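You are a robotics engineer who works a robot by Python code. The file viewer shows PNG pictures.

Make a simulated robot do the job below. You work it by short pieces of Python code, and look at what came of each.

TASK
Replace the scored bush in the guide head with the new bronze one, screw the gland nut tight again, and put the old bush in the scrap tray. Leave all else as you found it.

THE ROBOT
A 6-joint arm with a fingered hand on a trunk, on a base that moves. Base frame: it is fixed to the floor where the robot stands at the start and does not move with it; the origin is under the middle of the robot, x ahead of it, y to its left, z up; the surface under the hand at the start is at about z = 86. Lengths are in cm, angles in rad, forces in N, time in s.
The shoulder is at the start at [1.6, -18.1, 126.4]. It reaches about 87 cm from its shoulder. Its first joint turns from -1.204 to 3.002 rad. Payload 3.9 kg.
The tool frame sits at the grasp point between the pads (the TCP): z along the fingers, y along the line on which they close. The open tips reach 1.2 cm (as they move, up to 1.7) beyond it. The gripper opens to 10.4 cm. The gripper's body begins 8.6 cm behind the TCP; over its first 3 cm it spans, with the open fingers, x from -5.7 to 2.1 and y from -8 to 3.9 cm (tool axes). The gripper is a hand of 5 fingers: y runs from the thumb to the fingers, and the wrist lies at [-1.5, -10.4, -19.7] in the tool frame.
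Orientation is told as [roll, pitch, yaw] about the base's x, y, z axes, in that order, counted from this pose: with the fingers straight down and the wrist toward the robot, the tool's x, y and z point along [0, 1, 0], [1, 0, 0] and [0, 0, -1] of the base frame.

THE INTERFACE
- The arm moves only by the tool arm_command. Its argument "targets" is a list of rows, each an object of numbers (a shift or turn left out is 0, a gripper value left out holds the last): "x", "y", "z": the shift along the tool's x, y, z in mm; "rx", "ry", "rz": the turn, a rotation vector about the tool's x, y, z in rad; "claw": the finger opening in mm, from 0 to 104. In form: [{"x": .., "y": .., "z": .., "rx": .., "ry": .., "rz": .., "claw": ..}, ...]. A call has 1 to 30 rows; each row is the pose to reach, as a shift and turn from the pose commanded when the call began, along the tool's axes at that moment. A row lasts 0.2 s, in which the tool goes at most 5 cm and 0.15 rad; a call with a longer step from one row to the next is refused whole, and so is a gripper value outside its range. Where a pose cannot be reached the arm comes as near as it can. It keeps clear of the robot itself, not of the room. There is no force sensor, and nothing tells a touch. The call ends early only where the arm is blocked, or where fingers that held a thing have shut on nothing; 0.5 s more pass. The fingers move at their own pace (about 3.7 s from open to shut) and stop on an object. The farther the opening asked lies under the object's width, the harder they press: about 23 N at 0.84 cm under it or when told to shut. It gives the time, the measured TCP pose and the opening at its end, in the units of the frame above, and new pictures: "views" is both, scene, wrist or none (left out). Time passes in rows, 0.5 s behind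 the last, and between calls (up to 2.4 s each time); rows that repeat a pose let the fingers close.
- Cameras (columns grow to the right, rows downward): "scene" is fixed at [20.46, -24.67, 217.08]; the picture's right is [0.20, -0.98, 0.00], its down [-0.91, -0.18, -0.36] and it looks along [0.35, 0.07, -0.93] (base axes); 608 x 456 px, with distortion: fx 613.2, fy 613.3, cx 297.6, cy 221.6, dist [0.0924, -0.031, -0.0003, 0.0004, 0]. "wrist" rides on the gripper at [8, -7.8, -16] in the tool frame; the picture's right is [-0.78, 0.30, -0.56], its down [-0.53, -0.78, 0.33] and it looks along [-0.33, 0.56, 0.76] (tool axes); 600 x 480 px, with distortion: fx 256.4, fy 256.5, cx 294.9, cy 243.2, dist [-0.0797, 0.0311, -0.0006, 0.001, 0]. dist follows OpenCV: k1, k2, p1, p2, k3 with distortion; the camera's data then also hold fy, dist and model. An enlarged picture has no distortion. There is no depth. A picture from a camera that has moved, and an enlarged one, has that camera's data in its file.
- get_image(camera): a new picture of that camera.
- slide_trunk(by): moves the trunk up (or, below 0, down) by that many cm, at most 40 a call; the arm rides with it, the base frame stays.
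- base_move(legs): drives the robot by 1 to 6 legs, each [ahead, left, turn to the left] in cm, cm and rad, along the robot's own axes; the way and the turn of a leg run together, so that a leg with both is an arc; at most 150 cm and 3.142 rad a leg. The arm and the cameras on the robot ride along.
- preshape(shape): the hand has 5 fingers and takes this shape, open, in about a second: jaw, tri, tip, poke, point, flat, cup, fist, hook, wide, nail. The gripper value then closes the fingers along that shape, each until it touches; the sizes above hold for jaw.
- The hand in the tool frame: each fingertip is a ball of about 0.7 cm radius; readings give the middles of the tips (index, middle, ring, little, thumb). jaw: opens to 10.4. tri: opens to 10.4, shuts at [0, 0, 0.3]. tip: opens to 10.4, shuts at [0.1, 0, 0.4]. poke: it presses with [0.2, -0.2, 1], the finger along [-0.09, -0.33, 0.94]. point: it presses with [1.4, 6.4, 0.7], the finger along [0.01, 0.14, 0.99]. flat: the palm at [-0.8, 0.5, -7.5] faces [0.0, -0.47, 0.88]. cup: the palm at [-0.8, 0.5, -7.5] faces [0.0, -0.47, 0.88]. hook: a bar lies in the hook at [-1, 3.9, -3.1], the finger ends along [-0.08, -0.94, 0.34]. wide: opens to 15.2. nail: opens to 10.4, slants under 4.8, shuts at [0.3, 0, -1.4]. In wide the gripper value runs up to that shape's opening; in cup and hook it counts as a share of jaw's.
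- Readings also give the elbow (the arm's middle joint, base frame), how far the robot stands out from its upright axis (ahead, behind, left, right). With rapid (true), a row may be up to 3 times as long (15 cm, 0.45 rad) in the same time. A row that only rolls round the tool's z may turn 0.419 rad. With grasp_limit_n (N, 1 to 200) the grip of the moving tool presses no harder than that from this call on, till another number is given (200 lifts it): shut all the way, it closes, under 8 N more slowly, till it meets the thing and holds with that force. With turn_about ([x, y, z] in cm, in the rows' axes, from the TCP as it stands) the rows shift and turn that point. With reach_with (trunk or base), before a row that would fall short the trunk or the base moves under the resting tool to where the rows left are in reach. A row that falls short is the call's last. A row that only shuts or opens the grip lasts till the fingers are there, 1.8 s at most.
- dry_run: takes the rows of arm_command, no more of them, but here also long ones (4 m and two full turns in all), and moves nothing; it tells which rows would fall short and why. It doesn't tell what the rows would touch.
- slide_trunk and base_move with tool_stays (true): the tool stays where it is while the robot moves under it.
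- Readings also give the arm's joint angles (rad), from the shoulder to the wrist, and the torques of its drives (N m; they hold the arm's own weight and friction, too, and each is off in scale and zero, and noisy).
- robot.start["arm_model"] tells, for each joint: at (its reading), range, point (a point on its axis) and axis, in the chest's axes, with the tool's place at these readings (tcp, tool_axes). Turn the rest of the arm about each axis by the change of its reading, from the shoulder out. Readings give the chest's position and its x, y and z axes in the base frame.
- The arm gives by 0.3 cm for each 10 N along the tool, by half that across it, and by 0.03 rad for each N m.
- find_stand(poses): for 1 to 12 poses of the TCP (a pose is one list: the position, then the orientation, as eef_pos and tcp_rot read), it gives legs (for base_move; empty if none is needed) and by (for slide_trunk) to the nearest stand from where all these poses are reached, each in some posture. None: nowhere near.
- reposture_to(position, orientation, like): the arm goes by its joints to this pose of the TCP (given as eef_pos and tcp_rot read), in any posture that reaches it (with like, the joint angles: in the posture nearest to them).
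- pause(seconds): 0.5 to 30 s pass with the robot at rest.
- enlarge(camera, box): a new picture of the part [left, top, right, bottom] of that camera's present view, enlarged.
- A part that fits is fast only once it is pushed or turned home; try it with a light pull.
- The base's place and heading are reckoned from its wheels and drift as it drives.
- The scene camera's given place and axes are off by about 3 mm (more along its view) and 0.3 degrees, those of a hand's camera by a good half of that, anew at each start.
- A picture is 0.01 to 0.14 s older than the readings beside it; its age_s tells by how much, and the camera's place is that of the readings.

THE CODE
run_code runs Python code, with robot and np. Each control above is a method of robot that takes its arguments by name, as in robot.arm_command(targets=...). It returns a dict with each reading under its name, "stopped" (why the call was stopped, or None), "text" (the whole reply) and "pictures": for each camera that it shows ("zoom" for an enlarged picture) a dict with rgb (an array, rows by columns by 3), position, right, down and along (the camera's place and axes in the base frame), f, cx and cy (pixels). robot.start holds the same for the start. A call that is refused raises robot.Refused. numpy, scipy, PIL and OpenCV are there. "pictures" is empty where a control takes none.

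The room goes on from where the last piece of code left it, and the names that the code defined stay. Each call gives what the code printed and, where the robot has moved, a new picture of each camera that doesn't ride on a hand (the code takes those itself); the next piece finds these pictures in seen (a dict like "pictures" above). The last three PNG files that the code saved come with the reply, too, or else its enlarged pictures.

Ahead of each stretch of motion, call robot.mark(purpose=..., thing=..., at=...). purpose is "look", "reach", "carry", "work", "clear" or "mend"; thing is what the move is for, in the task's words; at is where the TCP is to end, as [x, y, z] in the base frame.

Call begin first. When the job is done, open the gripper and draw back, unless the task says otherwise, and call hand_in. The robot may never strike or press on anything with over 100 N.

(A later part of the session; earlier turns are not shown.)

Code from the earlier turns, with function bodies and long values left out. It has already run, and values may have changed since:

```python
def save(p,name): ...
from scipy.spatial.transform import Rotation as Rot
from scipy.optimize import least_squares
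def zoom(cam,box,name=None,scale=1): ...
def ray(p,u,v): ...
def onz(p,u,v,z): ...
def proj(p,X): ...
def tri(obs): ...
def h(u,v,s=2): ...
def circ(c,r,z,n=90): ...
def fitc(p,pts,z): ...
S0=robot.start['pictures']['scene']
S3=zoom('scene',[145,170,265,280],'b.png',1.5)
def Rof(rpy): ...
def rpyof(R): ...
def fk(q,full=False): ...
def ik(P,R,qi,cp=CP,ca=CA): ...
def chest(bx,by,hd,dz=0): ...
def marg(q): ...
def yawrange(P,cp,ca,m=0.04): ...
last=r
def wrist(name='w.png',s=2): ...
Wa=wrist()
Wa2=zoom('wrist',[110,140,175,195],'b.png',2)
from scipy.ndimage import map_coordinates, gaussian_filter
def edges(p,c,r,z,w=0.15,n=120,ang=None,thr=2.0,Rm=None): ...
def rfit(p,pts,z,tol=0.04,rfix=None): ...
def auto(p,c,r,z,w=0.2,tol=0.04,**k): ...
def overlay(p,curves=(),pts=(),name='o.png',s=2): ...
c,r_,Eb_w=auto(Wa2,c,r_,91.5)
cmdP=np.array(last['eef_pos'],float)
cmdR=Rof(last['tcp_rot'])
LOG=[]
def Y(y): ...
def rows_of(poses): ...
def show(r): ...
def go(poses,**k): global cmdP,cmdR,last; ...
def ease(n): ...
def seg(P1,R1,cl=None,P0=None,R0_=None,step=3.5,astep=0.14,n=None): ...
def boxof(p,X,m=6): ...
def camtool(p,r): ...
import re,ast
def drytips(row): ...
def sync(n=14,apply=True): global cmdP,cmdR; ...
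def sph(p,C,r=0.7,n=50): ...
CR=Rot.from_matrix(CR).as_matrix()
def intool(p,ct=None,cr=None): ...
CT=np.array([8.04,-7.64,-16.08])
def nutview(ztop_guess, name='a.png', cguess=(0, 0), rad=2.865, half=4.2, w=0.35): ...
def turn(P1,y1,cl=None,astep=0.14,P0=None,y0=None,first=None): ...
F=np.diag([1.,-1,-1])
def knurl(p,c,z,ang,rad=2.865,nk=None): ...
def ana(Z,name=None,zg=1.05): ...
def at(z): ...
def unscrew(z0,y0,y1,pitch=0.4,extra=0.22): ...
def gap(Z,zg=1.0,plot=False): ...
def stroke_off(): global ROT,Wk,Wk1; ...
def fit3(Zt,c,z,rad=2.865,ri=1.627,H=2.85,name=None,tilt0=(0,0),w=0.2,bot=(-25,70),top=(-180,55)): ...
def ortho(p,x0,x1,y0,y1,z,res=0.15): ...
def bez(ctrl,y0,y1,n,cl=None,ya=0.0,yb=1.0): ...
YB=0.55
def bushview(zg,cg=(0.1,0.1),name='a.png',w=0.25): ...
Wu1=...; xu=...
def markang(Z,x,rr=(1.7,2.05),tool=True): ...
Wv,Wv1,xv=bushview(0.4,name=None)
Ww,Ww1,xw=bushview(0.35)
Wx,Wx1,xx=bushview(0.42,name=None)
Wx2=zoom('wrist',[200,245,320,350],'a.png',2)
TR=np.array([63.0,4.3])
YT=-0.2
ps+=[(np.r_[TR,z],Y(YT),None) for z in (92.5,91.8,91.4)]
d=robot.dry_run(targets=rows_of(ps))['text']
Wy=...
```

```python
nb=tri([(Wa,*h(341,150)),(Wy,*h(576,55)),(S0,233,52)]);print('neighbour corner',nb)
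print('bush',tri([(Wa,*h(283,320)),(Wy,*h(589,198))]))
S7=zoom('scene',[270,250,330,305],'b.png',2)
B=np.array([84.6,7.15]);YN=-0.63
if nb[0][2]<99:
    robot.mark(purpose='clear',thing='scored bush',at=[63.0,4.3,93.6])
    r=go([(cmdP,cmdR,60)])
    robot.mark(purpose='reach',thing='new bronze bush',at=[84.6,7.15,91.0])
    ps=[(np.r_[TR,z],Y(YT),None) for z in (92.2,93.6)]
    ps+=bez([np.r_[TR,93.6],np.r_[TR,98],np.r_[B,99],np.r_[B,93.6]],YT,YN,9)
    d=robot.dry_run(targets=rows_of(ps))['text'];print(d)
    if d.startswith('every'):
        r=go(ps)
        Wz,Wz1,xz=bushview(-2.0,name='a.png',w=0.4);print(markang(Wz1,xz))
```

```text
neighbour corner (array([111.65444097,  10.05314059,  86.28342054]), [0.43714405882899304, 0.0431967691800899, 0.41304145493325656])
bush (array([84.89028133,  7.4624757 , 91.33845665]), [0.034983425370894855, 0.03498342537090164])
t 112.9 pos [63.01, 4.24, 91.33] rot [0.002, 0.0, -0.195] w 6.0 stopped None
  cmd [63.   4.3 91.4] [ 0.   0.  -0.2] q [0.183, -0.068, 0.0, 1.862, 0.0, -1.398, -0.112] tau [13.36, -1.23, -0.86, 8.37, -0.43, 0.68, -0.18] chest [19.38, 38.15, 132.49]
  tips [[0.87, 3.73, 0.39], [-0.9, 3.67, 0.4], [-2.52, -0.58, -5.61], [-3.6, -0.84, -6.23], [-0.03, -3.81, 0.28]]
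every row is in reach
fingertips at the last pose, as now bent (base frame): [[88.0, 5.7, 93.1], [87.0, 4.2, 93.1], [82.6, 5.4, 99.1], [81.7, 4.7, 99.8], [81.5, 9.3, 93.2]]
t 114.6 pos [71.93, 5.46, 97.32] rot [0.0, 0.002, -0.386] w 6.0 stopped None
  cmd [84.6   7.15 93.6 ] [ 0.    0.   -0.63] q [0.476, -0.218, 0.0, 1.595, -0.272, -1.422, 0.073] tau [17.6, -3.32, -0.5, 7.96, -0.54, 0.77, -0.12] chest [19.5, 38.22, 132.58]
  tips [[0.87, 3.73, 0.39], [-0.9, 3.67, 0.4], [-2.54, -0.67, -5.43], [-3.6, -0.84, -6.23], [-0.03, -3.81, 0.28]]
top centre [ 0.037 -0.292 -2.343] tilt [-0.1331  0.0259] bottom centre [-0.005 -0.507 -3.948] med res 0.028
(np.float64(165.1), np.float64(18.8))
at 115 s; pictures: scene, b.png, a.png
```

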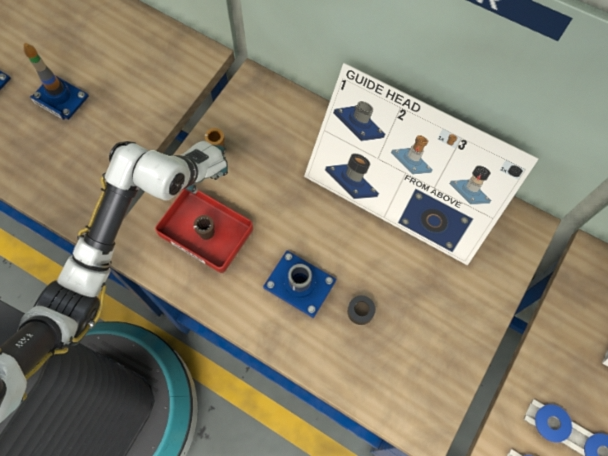

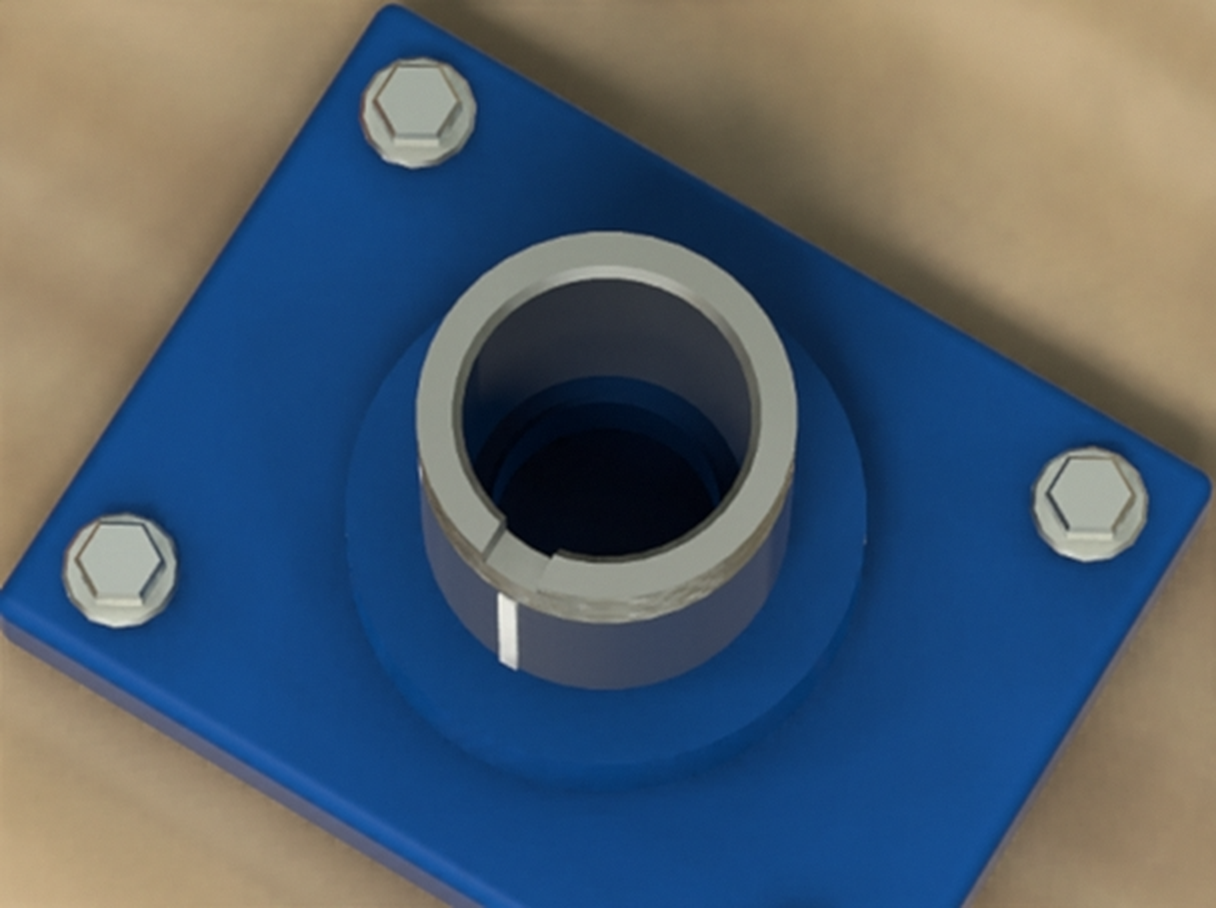

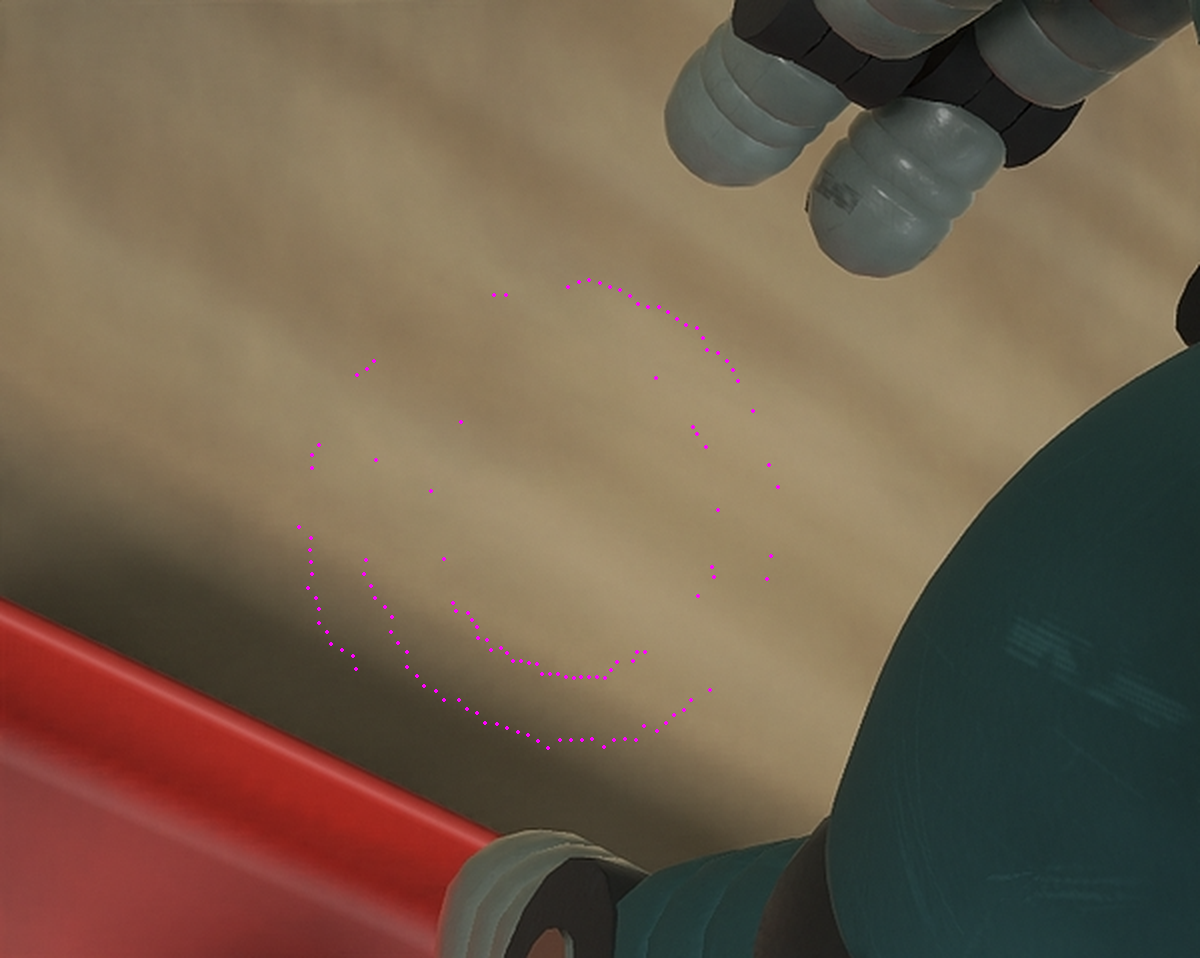

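```python
print(last['text']);print(np.array([p[0] for p in ps]).round(2))
wrist('a.png')
print(robot.dry_run(targets=[dict(x=0)])['text'])
```

```text
clock: 114.6
eef_pos: [71.93, 5.46, 97.32]
tcp_rot: [0.0, 0.002, -0.386]
gripper_width: 6.0
shape: tri
fingertips: [[0.87, 3.73, 0.39], [-0.9, 3.67, 0.4], [-2.54, -0.67, -5.43], [-3.6, -0.84, -6.23], [-0.03, -3.81, 0.28]]
joint angles: [0.476, -0.218, 0.0, 1.595, -0.272, -1.422, 0.073]
joint torques: [17.6, -3.32, -0.5, 7.96, -0.54, 0.77, -0.12]
elbow: [36.9, 21.87, 105.27]
out of reach, approached as far as the arm can: row 6 (row 6: the arm would meet the robot's body; short by 0.4 cm and 0.0 rad)
joints allow a turn about the tool's z of: [0.0, -2.094]
trunk travel left (down, up): [-42.7, 3.0]
robot x, y, heading: [22.22, 37.42, -0.296]
stands out: [63.8, 31.4, 28.4, 28.4]
chest position: [19.5, 38.22, 132.58]
chest axes: [[0.9564, -0.2921, -0.0045], [0.2921, 0.9564, 0.0015], [0.0039, -0.0027, 1.0]]
[[63.    4.3  92.2 ]
 [63.    4.3  93.6 ]
 [63.7   4.39 94.9 ]
 [66.41  4.75 96.23]
 [69.37  5.14 96.89]
 [72.39  5.54 97.21]
 [75.42  5.94 97.28]
 [78.44  6.34 97.06]
 [81.41  6.73 96.44]
 [84.04  7.08 94.98]
 [84.6   7.15 93.6 ]]
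every row is in reach
fingertips at the last pose, as now bent (base frame): [[75.7, 4.9, 96.7], [75.0, 3.2, 96.7], [70.4, 3.4, 102.6], [69.8, 2.4, 103.3], [68.4, 6.9, 96.8]]
at 115 s; pictures: scene, a.png
```

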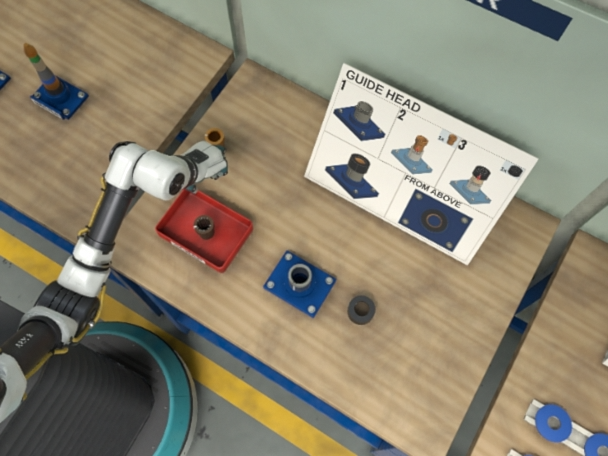

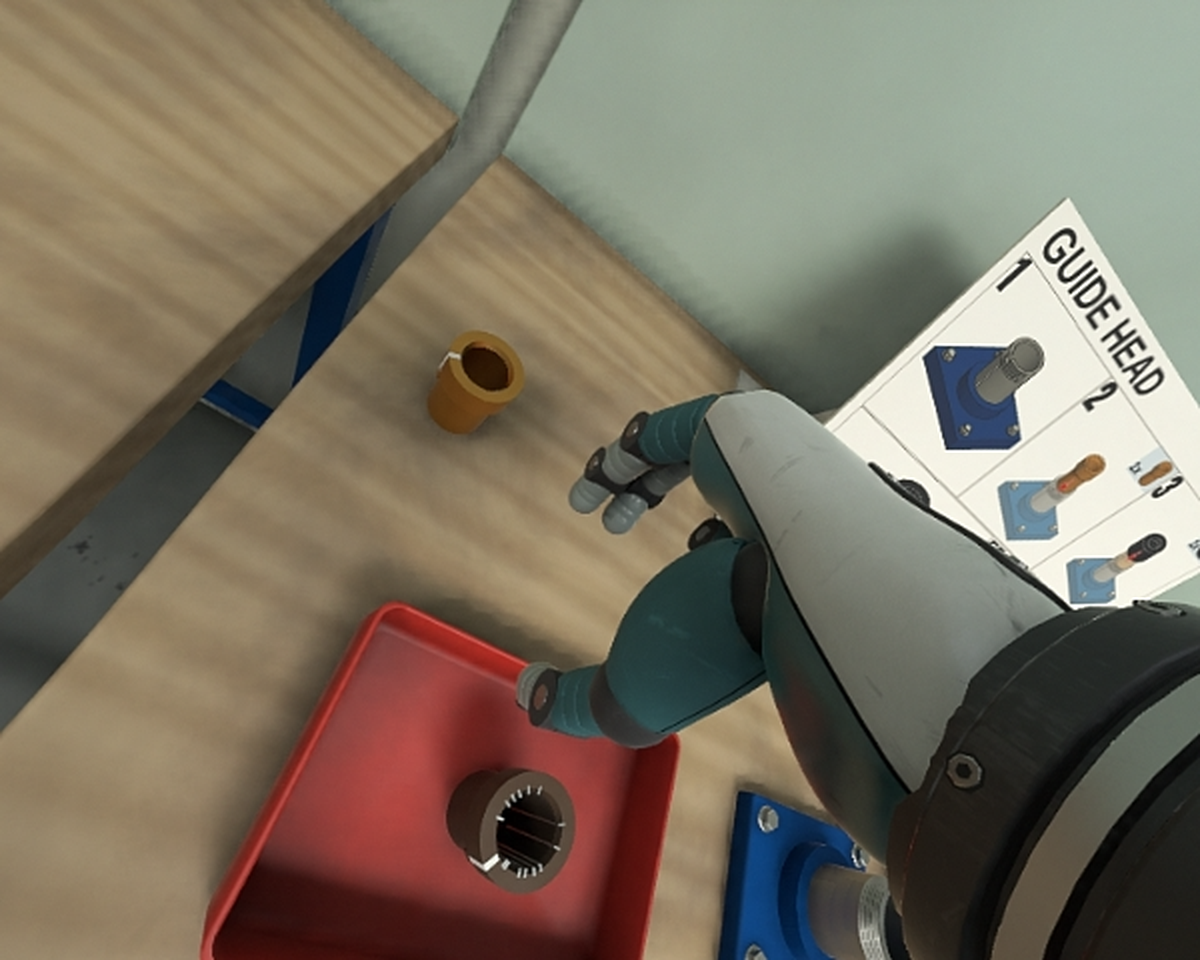

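```python
def go(poses,**k):
    global cmdP,cmdR,last
    r=robot.arm_command(targets=rows_of(poses),**k);last=r
    if r['stopped'] or 'out of reach' in r['text']:
        print('STOPPED',r['text']);cmdP=np.array(r['eef_pos'],float);cmdR=Rof(r['tcp_rot']);r['stopped']=r['stopped'] or 'short'
    else:
        cmdP=np.array(poses[-1][0],float);cmdR=poses[-1][1]
    LOG.append((cmdP.copy(),cmdR.copy(),{a:b for a,b in r.items() if a!='pictures'}));show(r);return r
def sync(n=24,apply=True,ctr=(0,0,0),span=(10,10,4)):
    global cmdP,cmdR
    rng=np.random.default_rng(1);A=[];Bq=[];tips=np.array(last['fingertips'])
    for i in range(n):
        d=rng.uniform(-1,1,3)*np.array(span)+ctr
        t=robot.dry_run(targets=[dict(x=d[0]*10,y=d[1]*10,z=d[2]*10)])['text']
        if not t.startswith('every'): continue
        T=np.array(ast.literal_eval(re.search(r'\(base frame\): (\[\[.*?\]\])',t).group(1)))
        A.append((tips+d).mean(0));Bq.append(T.mean(0))
    A=np.array(A);Bq=np.array(Bq)
    R,_=Rot.align_vectors(Bq-Bq.mean(0),A-A.mean(0));R=R.as_matrix();P=Bq.mean(0)-R@A.mean(0)
    print('sync',P.round(3),rpyof(R).round(4),'res',np.std(A@R.T+P-Bq).round(3),len(A),'was',cmdP.round(3),rpyof(cmdR).round(4))
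    if apply: cmdP,cmdR=P,R
sync(ctr=(-8,-2,0))
cp=np.array(last['chest position']);ca=np.array(last['chest axes']).T;q=np.array(last['joint angles'])
print(ik(np.array(last['eef_pos']),Rof(last['tcp_rot']),q,cp,ca)[0].round(3))
for y in (-0.63,-0.45,-0.3,-0.15):
    for P in ([76,4,97],[80,5,96],[84.7,7.3,94],[84.7,7.3,91]):
        qq,e=ik(np.array(P),Y(y),q,cp,ca);print(y,P,qq.round(2),round(e,3),fk(qq,True)[2][3].round(1))
print('now elbow',fk(q,True)[2][3].round(1))
Wz2=zoom('wrist',[205,158,272,222],'a.png',2)
c,r_,E=auto(Wz2,(84.7,7.3),2.19,91.6,w=0.4)
for z in (91.4,91.6): print(fitc(Wz2,E,z),len(E))
```

```text
sync [71.935  5.464 97.13 ] [-0.0011  0.0015 -0.3812] res 0.016 20 was [84.6   7.15 93.6 ] [ 0.    0.   -0.63]
[ 0.475 -0.209  0.     1.585 -0.262 -1.415  0.078]
-0.63 [76, 4, 97] [ 0.6  -0.22  0.    1.32 -0.43 -1.32  0.38] 0.0 [ 24.6 -10.5 -24.8]
-0.63 [80, 5, 96] [ 0.71 -0.24  0.    1.08 -0.46 -1.21  0.47] 0.0 [ 27.1 -10.1 -22.3]
-0.63 [84.7, 7.3, 94] [ 0.88 -0.26  0.    0.68 -0.53 -1.03  0.64] 0.0 [ 30.4  -9.4 -18. ]
-0.63 [84.7, 7.3, 91] [ 0.89 -0.25  0.    0.56 -0.56 -0.93  0.7 ] 0.0 [ 30.6  -9.7 -17.7]
-0.45 [76, 4, 97] [ 0.59 -0.19  0.    1.37 -0.29 -1.32  0.19] 0.0 [ 24.5 -11.7 -25.1]
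-0.45 [80, 5, 96] [ 0.7  -0.21  0.    1.13 -0.32 -1.21  0.25] 0.0 [ 27.  -11.1 -22.7]
-0.45 [84.7, 7.3, 94] [ 0.85 -0.24  0.    0.76 -0.38 -1.01  0.38] 0.0 [ 30.1 -10.1 -18.7]
-0.45 [84.7, 7.3, 91] [ 0.86 -0.23  0.    0.65 -0.4  -0.91  0.43] 0.0 [ 30.2 -10.4 -18.6]
-0.3 [76, 4, 97] [ 0.59 -0.15  0.    1.39 -0.16 -1.34  0.03] 0.0 [ 24.6 -12.8 -25.3]
-0.3 [80, 5, 96] [ 0.7  -0.18  0.    1.16 -0.19 -1.22  0.08] 0.0 [ 27.1 -12.  -22.9]
-0.3 [84.7, 7.3, 94] [ 0.85 -0.21  0.    0.8  -0.25 -1.02  0.18] 0.0 [ 30.1 -10.9 -18.9]
-0.3 [84.7, 7.3, 91] [ 0.85 -0.2   0.    0.69 -0.26 -0.91  0.2 ] 0.0 [ 30.2 -11.1 -18.9]
-0.15 [76, 4, 97] [ 0.6  -0.12  0.    1.4  -0.03 -1.36 -0.12] 0.0 [ 24.9 -14.1 -25.2]
-0.15 [80, 5, 96] [ 0.71 -0.14  0.    1.17 -0.06 -1.24 -0.09] 0.0 [ 27.4 -13.1 -22.8]
-0.15 [84.7, 7.3, 94] [ 0.86 -0.19  0.    0.81 -0.11 -1.03 -0.02] 0.0 [ 30.4 -11.7 -18.8]
-0.15 [84.7, 7.3, 91] [ 0.86 -0.18  0.    0.7  -0.11 -0.93 -0.01] 0.0 [ 30.5 -11.9 -18.7]
now elbow [ 21.3 -10.7 -27.2]
(array([84.795,  7.361]), np.float64(2.211), np.float64(0.006)) 117
(array([84.641,  7.437]), np.float64(2.191), np.float64(0.006)) 117
at 115 s; pictures: scene, a.png
```

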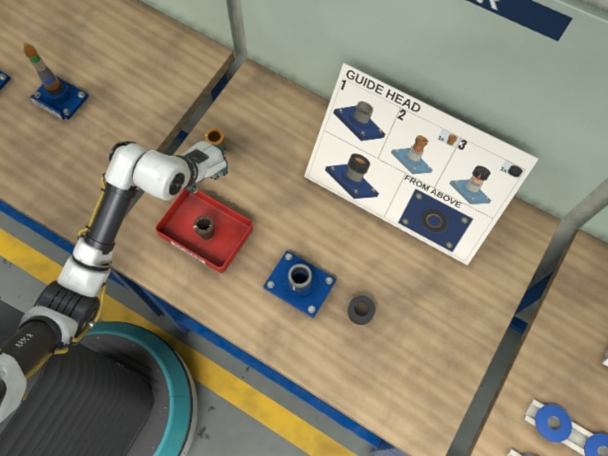

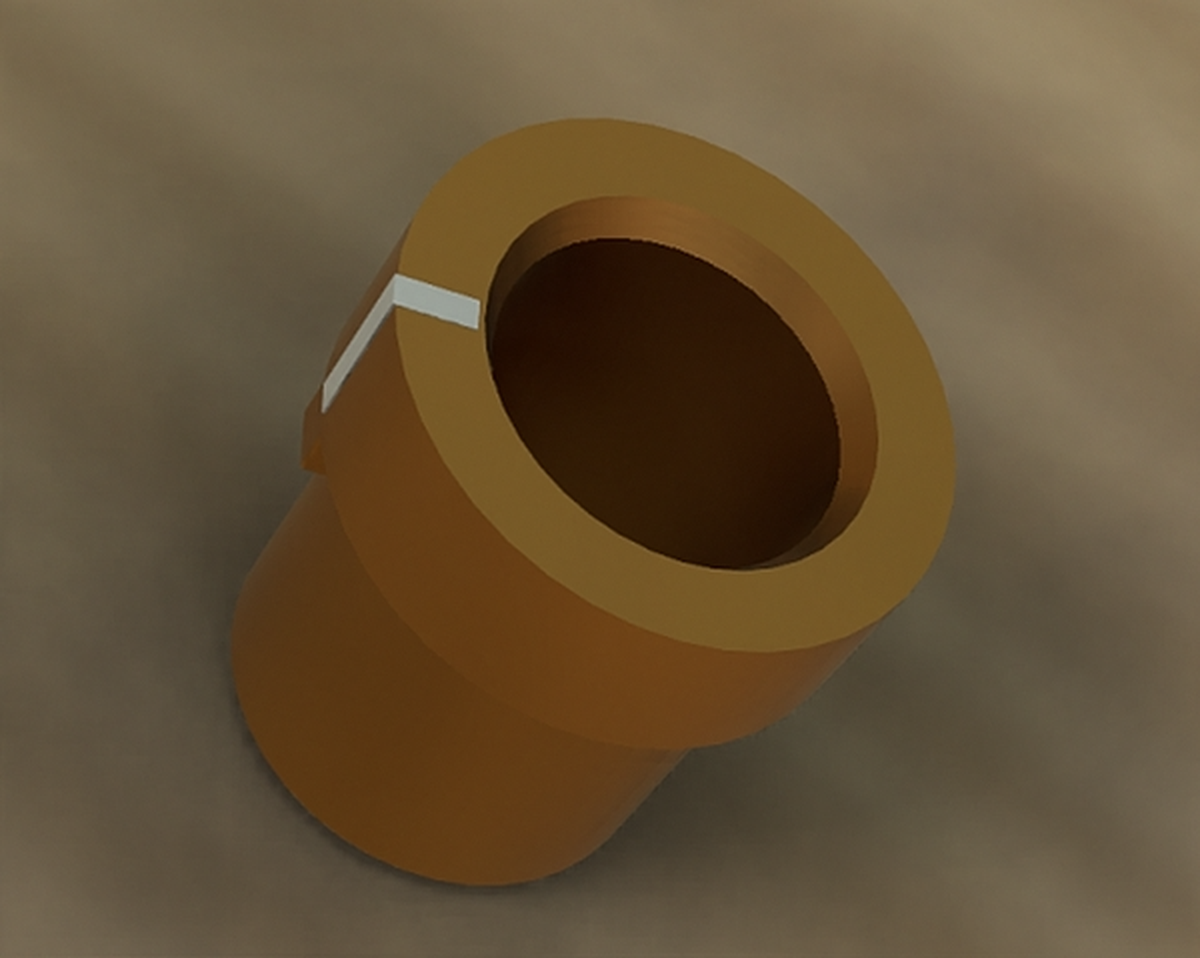

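```python
B=np.array([84.7,7.25]);YN=-0.27
robot.mark(purpose='reach',thing='new bronze bush',at=[84.7,7.25,91.0])
ps=[(np.array(P),Y(y),None) for P,y in [([73.5,5.2,97.1],-0.3),([76.3,5.3,97.0],-0.27),([79.2,5.8,96.7],YN),([82.0,6.5,96.1],YN),([84.1,7.1,94.9],YN),([84.7,7.25,93.6],YN)]]
d=robot.dry_run(targets=rows_of(ps))['text'];print(d)
if d.startswith('every'):
    r=go(ps)
    Wz,Wz1,xz=bushview(-2.0,name='a.png',w=0.4);print(markang(Wz1,xz))
```

```text
every row is in reach
fingertips at the last pose, as now bent (base frame): [[88.5, 7.1, 93.2], [88.0, 5.4, 93.2], [83.4, 5.0, 99.1], [82.9, 4.0, 99.8], [81.0, 8.2, 93.3]]
t 116.2 pos [84.71, 7.17, 93.49] rot [0.002, 0.006, -0.273] w 6.0 stopped None
  cmd [84.7   7.25 93.6 ] [ 0.    0.   -0.27] q [0.843, -0.211, 0.0, 0.812, -0.227, -1.023, 0.143] tau [22.52, -3.36, -0.57, 8.89, -0.64, 0.71, -0.14] chest [19.65, 38.15, 132.44]
  tips [[0.87, 3.73, 0.39], [-0.9, 3.67, 0.4], [-2.54, -0.67, -5.43], [-3.6, -0.84, -6.23], [-0.03, -3.81, 0.28]]
top centre [ 0.213 -0.014 -1.866] tilt [-0.0033  0.0022] bottom centre [ 0.209 -0.02  -3.486] med res 0.002
(np.float64(17.8), np.float64(7.800000000000001))
at 116 s; pictures: scene, a.png
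```

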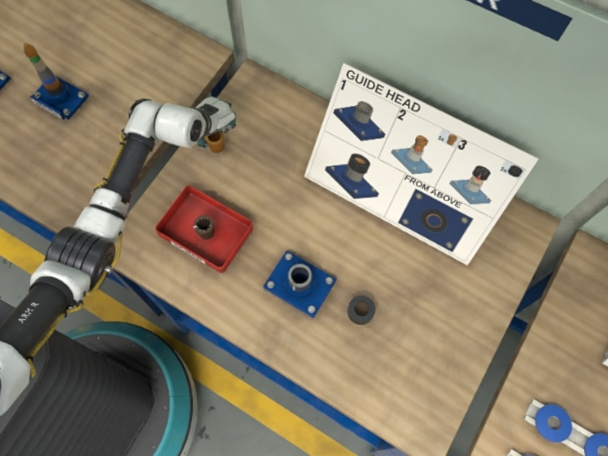

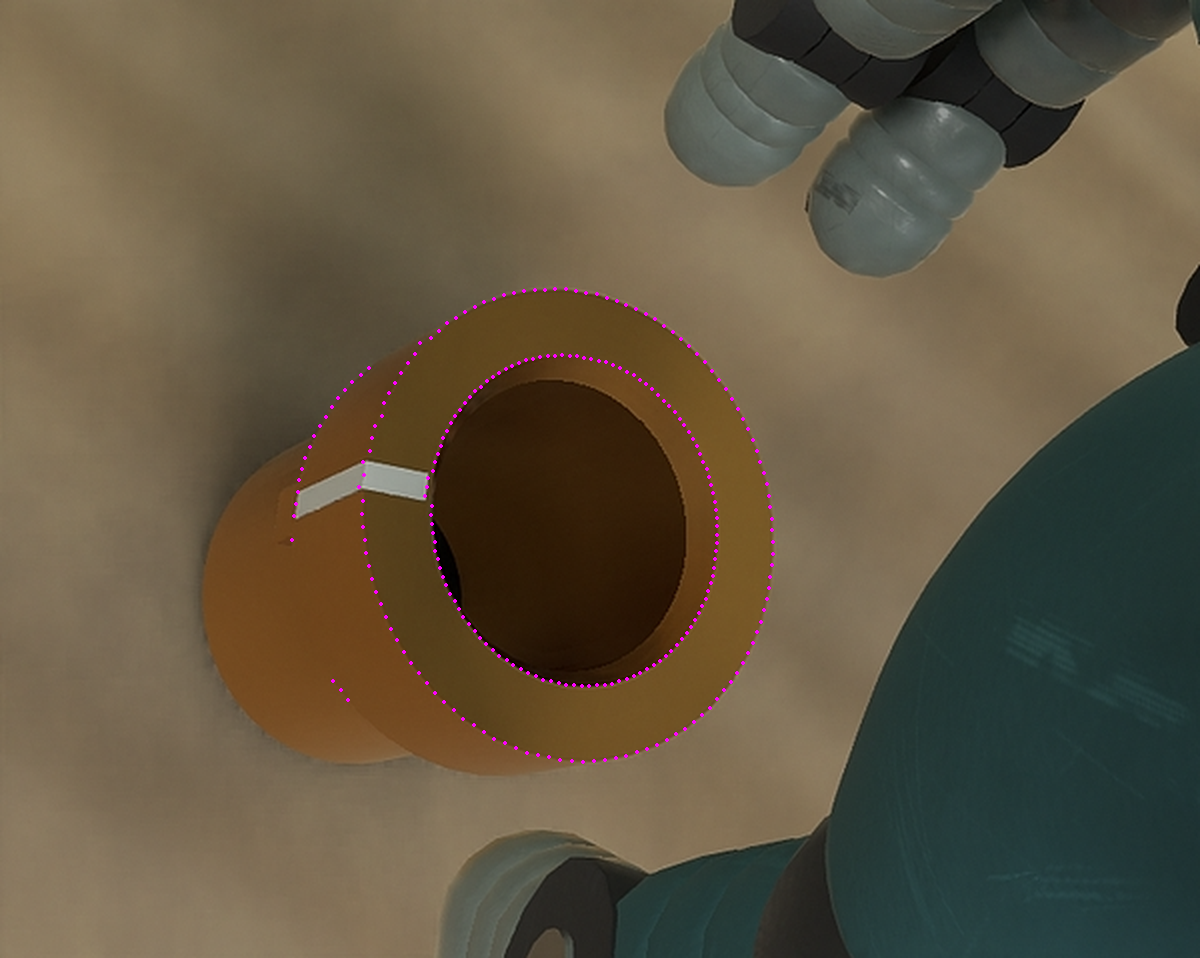

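```python
G=cmdP+cmdR@(F@(xz[:3]-np.array([0.15,0.06,0.48])));print(G)
r=go([(G+[0,0,1.3],cmdR,56),(G+[0,0,0.4],cmdR,52),(G,cmdR,50)])
W_,Z_,x_=bushview(0.48,name=None);print(markang(Z_,x_))
if not r['stopped'] and np.linalg.norm(x_[:3]-[0.15,0.06,0.48])<0.25:
    r=go([(G,cmdR,27)],grasp_limit_n=12)
    W_,Z_,x_=bushview(0.48,name='a.png');print(markang(Z_,x_))
```

```text
[84.7884681   7.2909451  91.25392076]
t 117.1 pos [84.77, 7.25, 91.22] rot [0.002, 0.001, -0.274] w 5.07 stopped None
  cmd [84.79  7.29 91.25] [ 0.    0.   -0.27] q [0.85, -0.206, 0.0, 0.719, -0.236, -0.937, 0.164] tau [23.07, -2.9, -0.85, 8.64, -0.65, 0.66, -0.15] chest [19.62, 38.15, 132.44]
  tips [[0.89, 3.22, 0.36], [-0.83, 3.27, 0.4], [-2.54, -0.67, -5.43], [-3.75, -0.67, -6.26], [0.01, -3.31, 0.24]]
top centre [0.074 0.111 0.396] tilt [-0.0027  0.0038] bottom centre [ 0.068  0.107 -1.224] med res 0.003
(np.float64(17.8), np.float64(7.800000000000001))
t 118.3 pos [84.8, 7.25, 91.21] rot [0.002, 0.001, -0.274] w 3.71 stopped None
  cmd [84.79  7.29 91.25] [ 0.    0.   -0.27] q [0.852, -0.206, 0.0, 0.716, -0.236, -0.935, 0.166] tau [23.84, -2.63, -0.62, 8.78, -0.61, 0.71, -0.16] chest [19.61, 38.16, 132.44]
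  tips [[0.8, 2.47, 0.46], [-0.89, 2.63, 0.4], [-2.46, -0.62, -6.24], [-3.58, -0.71, -6.66], [0.01, -2.63, 0.32]]
top centre [0.064 0.067 0.385] tilt [-0.001   0.0055] bottom centre [ 0.055  0.066 -1.235] med res 0.004
(np.float64(18.2), np.float64(7.800000000000001))
at 118 s; pictures: scene, a.png
```

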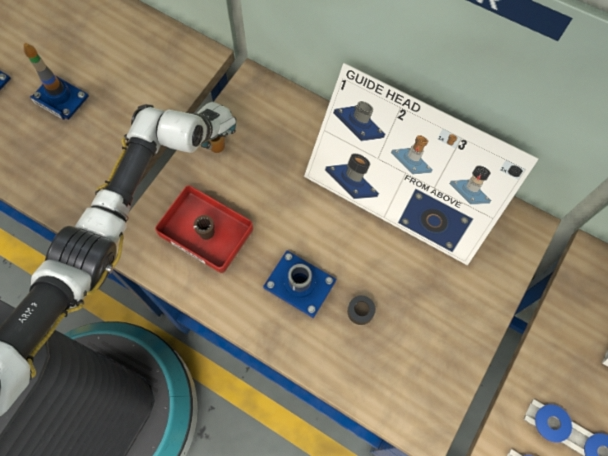

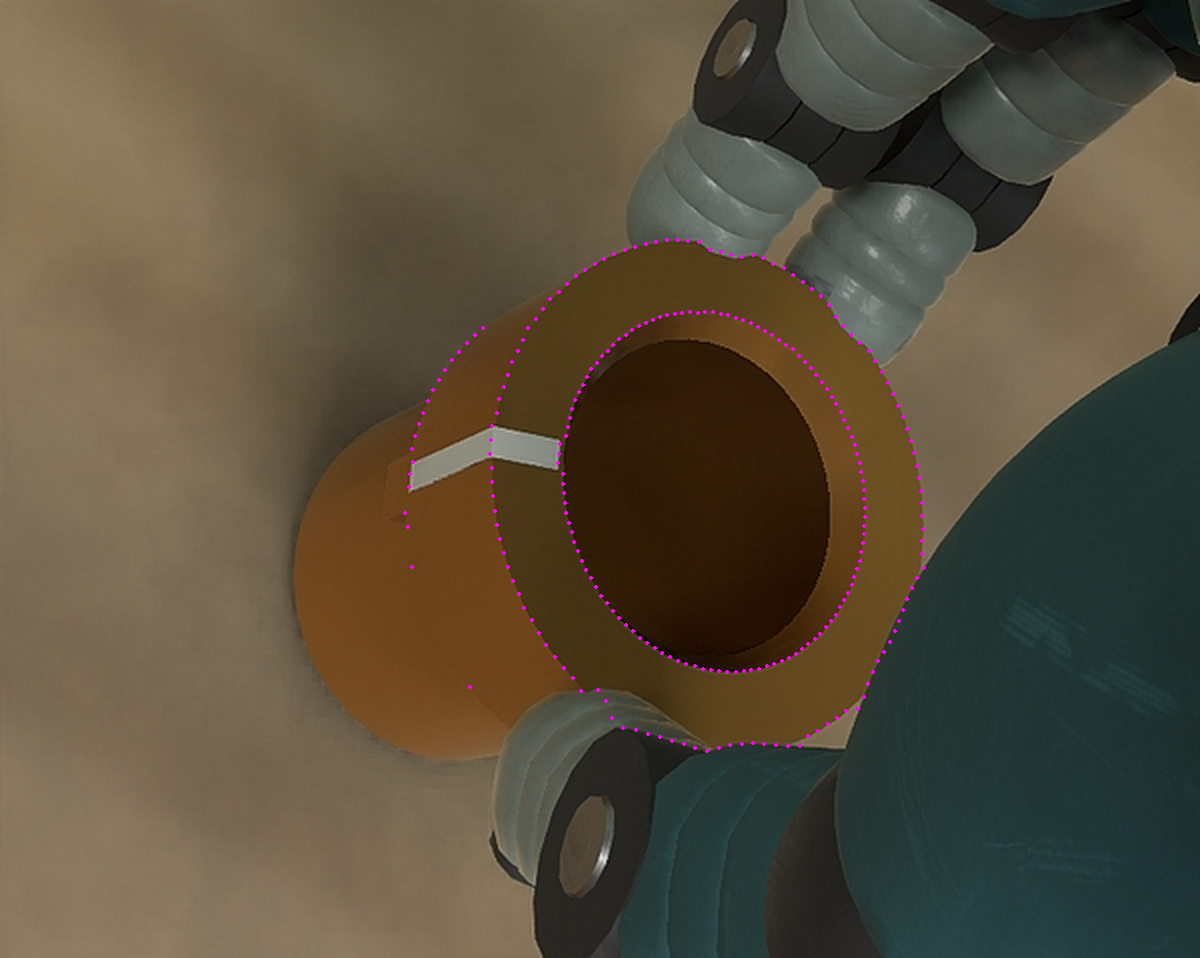

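```python
robot.mark(purpose='carry',thing='new bronze bush',at=at(95.1).tolist())
YI=0.90
ps=[(G+[0,0,0.6],cmdR,None),(G+[0,0,1.8],cmdR,None)]
ps+=bez([G+[0,0,1.8],[84.3,6.3,101],at(104.5),at(100.2)],YN,YI,14,yb=0.95)
ps+=[(at(99.6),Y(YI),None),(at(99.25),Y(YI),None)]
print(np.array([p[0] for p in ps]).round(1).tolist())
q=np.array(last['joint angles']);qs=[]
for P,R,_ in ps: q,e=ik(P,R,q,cp,ca);qs.append(q[[0,1,5]].round(2).tolist())
print(qs)
d=robot.dry_run(targets=rows_of(ps))['text'];print(d)
if d.startswith('every'):
    r=go(ps)
    W_,Z_,x_=bushview(0.4,name=None);print(markang(Z_,x_))
    Z2=zoom('wrist',[200,245,320,350],'a.png',2)
```

```text
[[84.8, 7.3, 91.9], [84.8, 7.3, 93.1], [84.4, 6.8, 94.5], [82.5, 5.1, 96.6], [80.3, 3.1, 98.0], [78.0, 1.1, 99.0], [75.6, -1.0, 99.8], [73.2, -3.1, 100.5], [70.7, -5.2, 101.0], [68.3, -7.3, 101.5], [65.8, -9.5, 101.8], [63.3, -11.6, 102.0], [60.9, -13.7, 102.1], [58.4, -15.8, 101.9], [56.0, -17.9, 101.3], [55.1, -18.6, 100.2], [55.1, -18.6, 99.6], [55.1, -18.6, 99.2]]
[[0.86, -0.2, -0.94], [0.85, -0.21, -0.98], [0.84, -0.19, -1.05], [0.8, -0.15, -1.18], [0.76, -0.08, -1.29], [0.73, -0.01, -1.39], [0.71, 0.08, -1.47], [0.69, 0.17, -1.54], [0.67, 0.27, -1.59], [0.65, 0.37, -1.63], [0.64, 0.46, -1.66], [0.63, 0.55, -1.69], [0.63, 0.63, -1.72], [0.63, 0.69, -1.76], [0.64, 0.74, -1.8], [0.62, 0.76, -1.78], [0.62, 0.75, -1.77], [0.61, 0.75, -1.77]]
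every row is in reach
fingertips at the last pose, as now bent (base frame): [[56.0, -16.2, 98.8], [57.4, -17.2, 98.8], [56.6, -20.8, 105.4], [57.5, -21.5, 105.9], [53.5, -20.7, 98.9]]
t 122.6 pos [55.09, -18.9, 99.15] rot [-0.002, 0.003, 0.9] w 3.72 stopped None
  cmd [ 55.11 -18.65  99.25] [0.  0.  0.9] q [0.6, 0.756, 0.0, 1.262, 1.297, -1.768, -1.239] tau [17.3, 8.47, -0.55, 7.39, 0.26, 0.41, -0.14] chest [19.42, 37.86, 132.47]
  tips [[0.8, 2.47, 0.46], [-0.89, 2.63, 0.4], [-2.5, -0.4, -6.57], [-3.74, -0.46, -7.12], [0.01, -2.63, 0.32]]
top centre [0.066 0.054 0.352] tilt [0.0021 0.0146] bottom centre [ 0.042  0.057 -1.268] med res 0.004
(np.float64(18.6), np.float64(7.800000000000001))
at 123 s; pictures: scene, a.png
```

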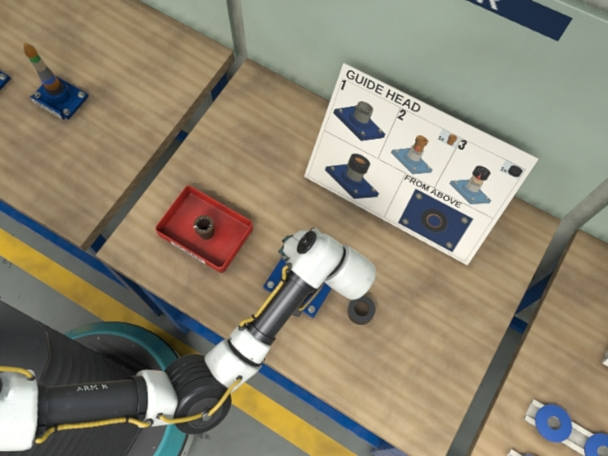

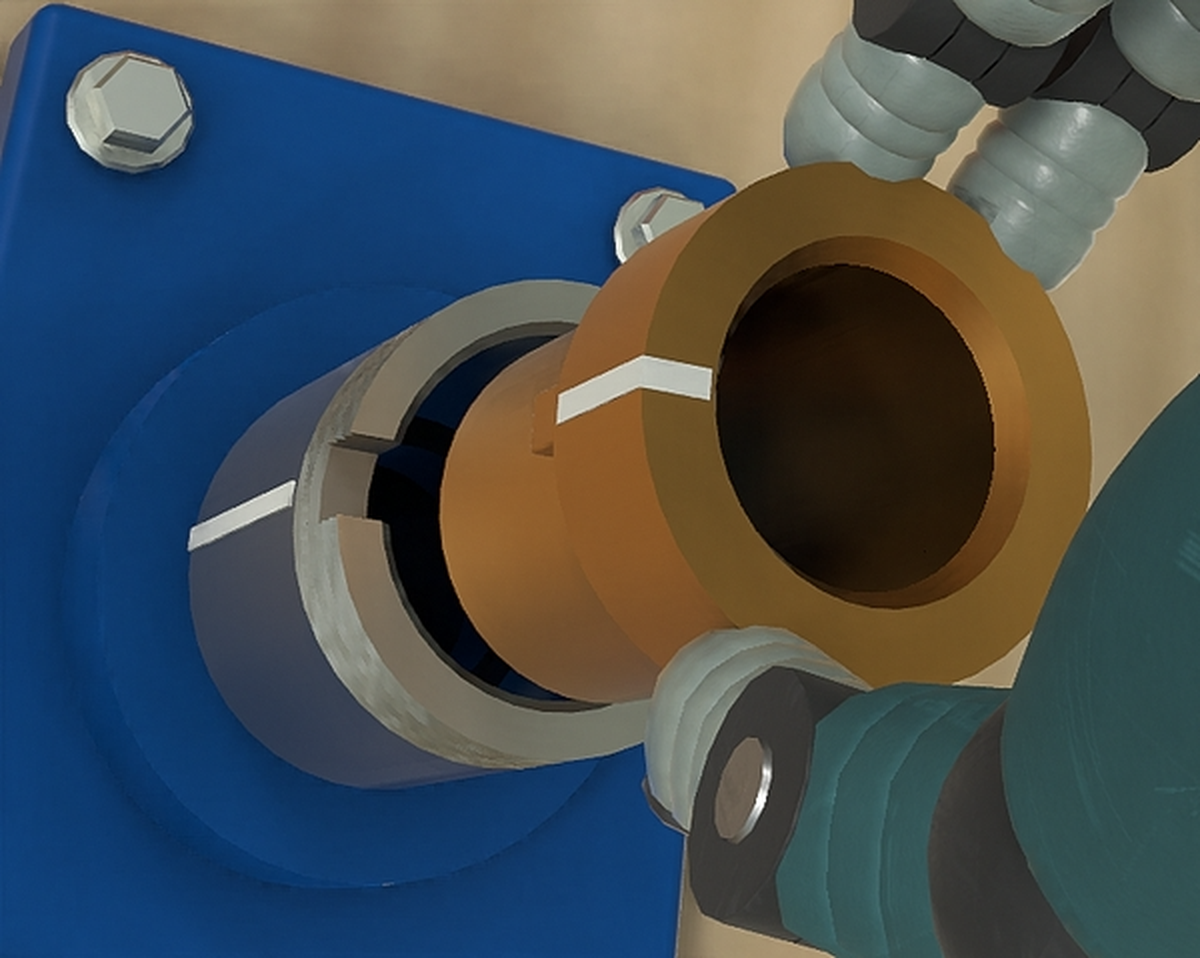

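```python
c,RHO,_=auto(S7,(55.38,-18.07),2.4,93.9);print(c,RHO)
c,RHI,_=auto(S7,c,1.95,93.9,w=0.05,thr=1);print(c,RHI)
def fith(Z,outer,inner,zg):
    Zt=intool(Z,F@CT,F@CR)
    c=fitc(Zt,[h(*a) for a in outer],zg)[0]
    Eo=edges(Zt,c,RHO,zg,0.07,ang=[(-85,-45),(95,140)],thr=2)
    Eo=np.r_[Eo,[h(*a) for a in outer]];Ei=np.array([h(*a) for a in inner])
    f=lambda x:np.r_[[np.linalg.norm(onz(Zt,u,v,x[2])[:2]-x[:2])-RHO for u,v in Eo],[np.linalg.norm(onz(Zt,u,v,x[2])[:2]-x[:2])-x[3] for u,v in Ei]]
    s=least_squares(f,np.r_[c,zg,1.93],loss='cauchy',f_scale=0.02);print('housing',s.x.round(3),np.median(abs(s.fun)).round(3));return s.x,Zt,Eo
xh0,Zt0,_=fith(Wx2,[(540,298),(440,324),(364,405),(333,500),(355,633),(430,730),(545,779),(640,760)],[(530,341),(450,375),(395,450),(380,520),(410,640),(470,706),(560,729),(630,711)],-5.5)
xh,Zt,Eo=fith(Z2,[(545,279),(440,309),(372,385),(340,540),(375,650),(450,733),(560,766),(630,748)],[(540,322),(470,345),(415,400),(384,540),(415,630),(480,692),(560,712)],-5.4)
def shank(Zt,x):
    Rm=Rot.from_rotvec([x[3],x[4],0]).as_matrix();Cb=x[:3]-Rm[:,2]*5.1
    E=edges(Zt,Cb[:2],1.77,Cb[2],0.15,ang=[(-20,100)]);print('shank end',Cb.round(3),fitc(Zt,E,Cb[2]));return Cb
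shank(Zt0,xx);Cb=shank(Zt,x_)
def ang(Zt,uv,xh): d=onz(Zt,*h(*uv),xh[2])[:2]-xh[:2];return np.degrees(np.arctan2(d[1],d[0])).round(1)
print('notch',[ang(Zt,uv,xh) for uv in [(352,432),(395,440),(338,516),(382,521)]])
print('old notch',[ang(Zt0,uv,xh0) for uv in [(334,541),(380,528),(350,622),(397,611)]])
overlay(Zt,[circ(xh,RHO,xh[2]),circ(xh,xh[3],xh[2]),circ(Cb,1.77,Cb[2])],[Eo],'a.png')
```

```text
[ 55.39829419 -18.09970794] 2.3977056397426617
[ 55.401392   -18.09836814] 1.9460720630604051
housing [ 0.129  0.158 -5.462  1.934] 0.008
housing [ 0.218  0.026 -5.29   1.948] 0.003
shank end [ 0.031  0.095 -4.673] (array([0.019, 0.078]), np.float64(1.788), np.float64(0.003))
shank end [-0.009  0.064 -4.748] (array([-0.019,  0.034]), np.float64(1.799), np.float64(0.002))
notch [np.float64(8.1), np.float64(6.0), np.float64(27.8), np.float64(29.5)]
old notch [np.float64(29.1), np.float64(26.0), np.float64(47.8), np.float64(50.3)]
at 123 s; pictures: a.png
```

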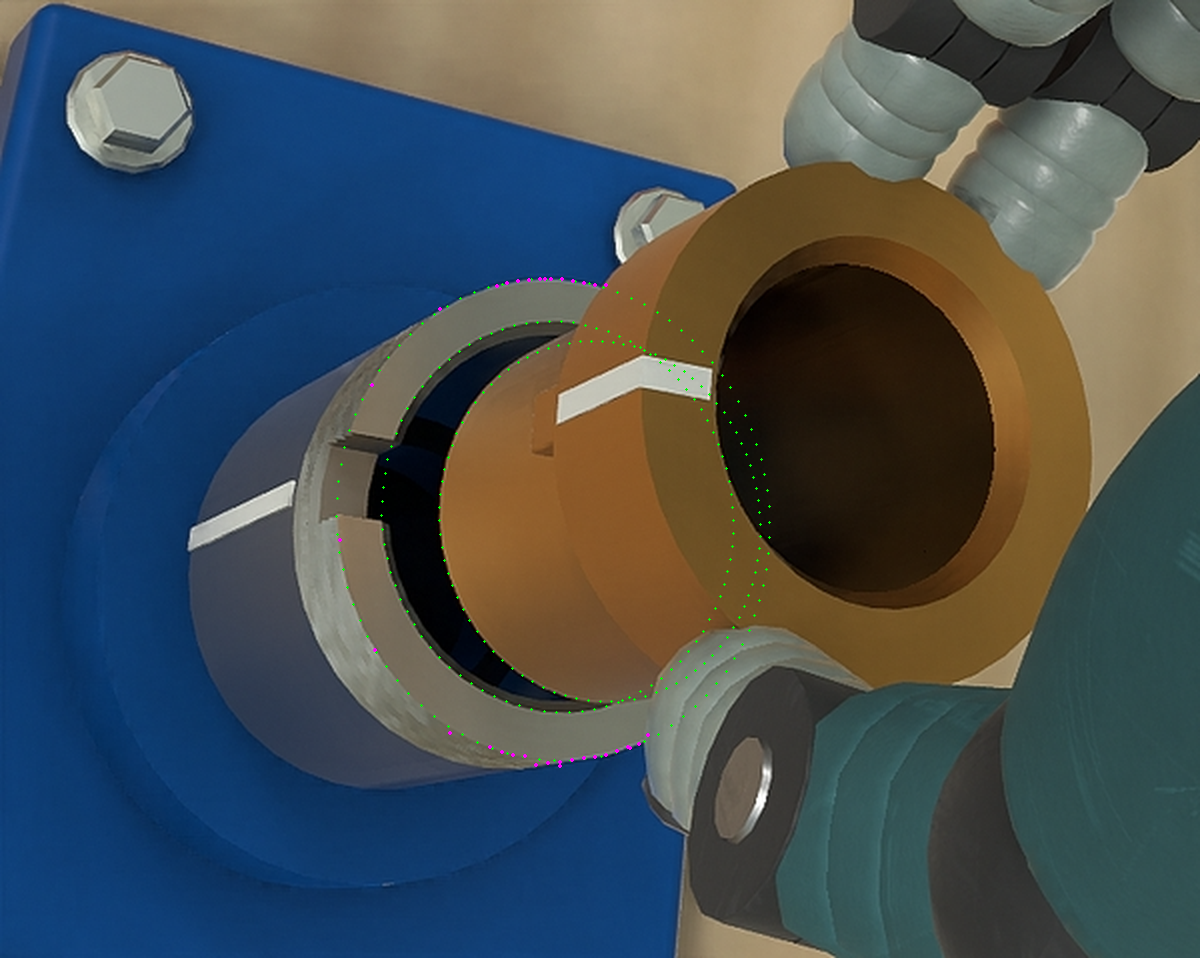

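```python
RF=cmdR@F
PI=cmdP+RF@np.array([0.16,-0.02,0])
RIns=RF@Rot.from_rotvec([-0.003,-0.012,-0.012]).as_matrix()@F
r=go([(np.r_[PI[:2],z],RIns,None) for z in (99.1,98.85,98.6,98.3,97.9)])
W_,Z_,x_=bushview(0.4,name=None);print(markang(Z_,x_))
Z2=zoom('wrist',[200,245,320,350],'a.png',2)
```

```text
t 123.9 pos [55.09, -18.68, 97.95] rot [0.015, -0.002, 0.89] w 3.7 stopped None
  cmd [ 55.   -18.53  97.9 ] [ 0.012 -0.003  0.888] q [0.593, 0.74, 0.0, 1.239, 1.285, -1.758, -1.243] tau [17.49, 8.17, -0.79, 7.65, 0.41, 0.39, -0.13] chest [19.41, 37.84, 132.47]
  tips [[0.8, 2.47, 0.46], [-0.89, 2.63, 0.4], [-2.5, -0.4, -6.57], [-3.74, -0.46, -7.12], [0.01, -2.63, 0.32]]
top centre [0.069 0.063 0.359] tilt [0.0074 0.025 ] bottom centre [ 0.029  0.075 -1.26 ] med res 0.004
(np.float64(18.6), np.float64(7.800000000000001))
at 124 s; pictures: scene, a.png
```

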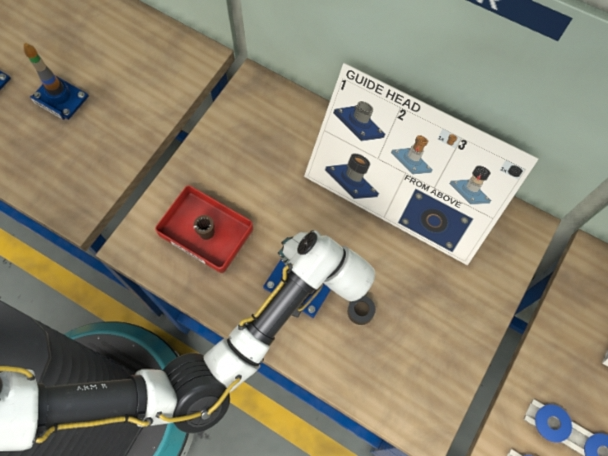

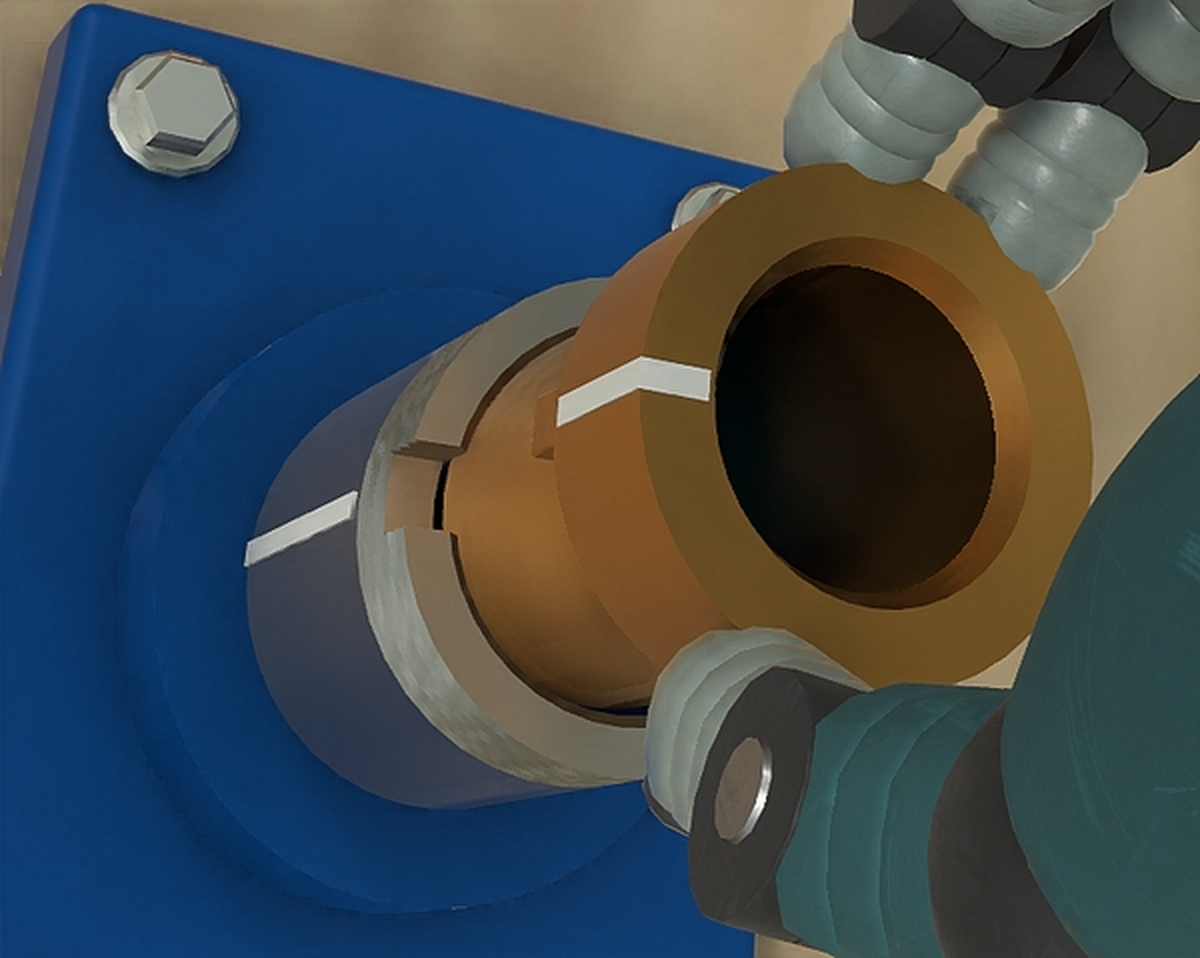

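```python
r=go([(np.r_[PI[:2],z],RIns,None) for z in (97.5,96.9,96.3,95.8,95.45,95.2,95.0)])
W_,Z_,x_=bushview(0.45,name='a.png');print(markang(Z_,x_))
```

```text
t 125.6 pos [55.03, -18.69, 94.95] rot [0.013, -0.002, 0.89] w 3.69 stopped None
  cmd [ 55.   -18.53  95.  ] [ 0.012 -0.003  0.888] q [0.581, 0.712, 0.0, 1.178, 1.251, -1.717, -1.306] tau [16.58, 7.71, -0.74, 7.16, 0.41, 0.23, -0.13] chest [19.42, 37.85, 132.47]
  tips [[0.8, 2.47, 0.46], [-0.89, 2.63, 0.4], [-2.5, -0.4, -6.57], [-3.74, -0.46, -7.12], [0.01, -2.63, 0.32]]
top centre [0.038 0.064 0.347] tilt [0.0037 0.0208] bottom centre [ 0.005  0.07  -1.273] med res 0.005
(np.float64(18.8), np.float64(7.800000000000001))
at 126 s; pictures: scene, a.png
```

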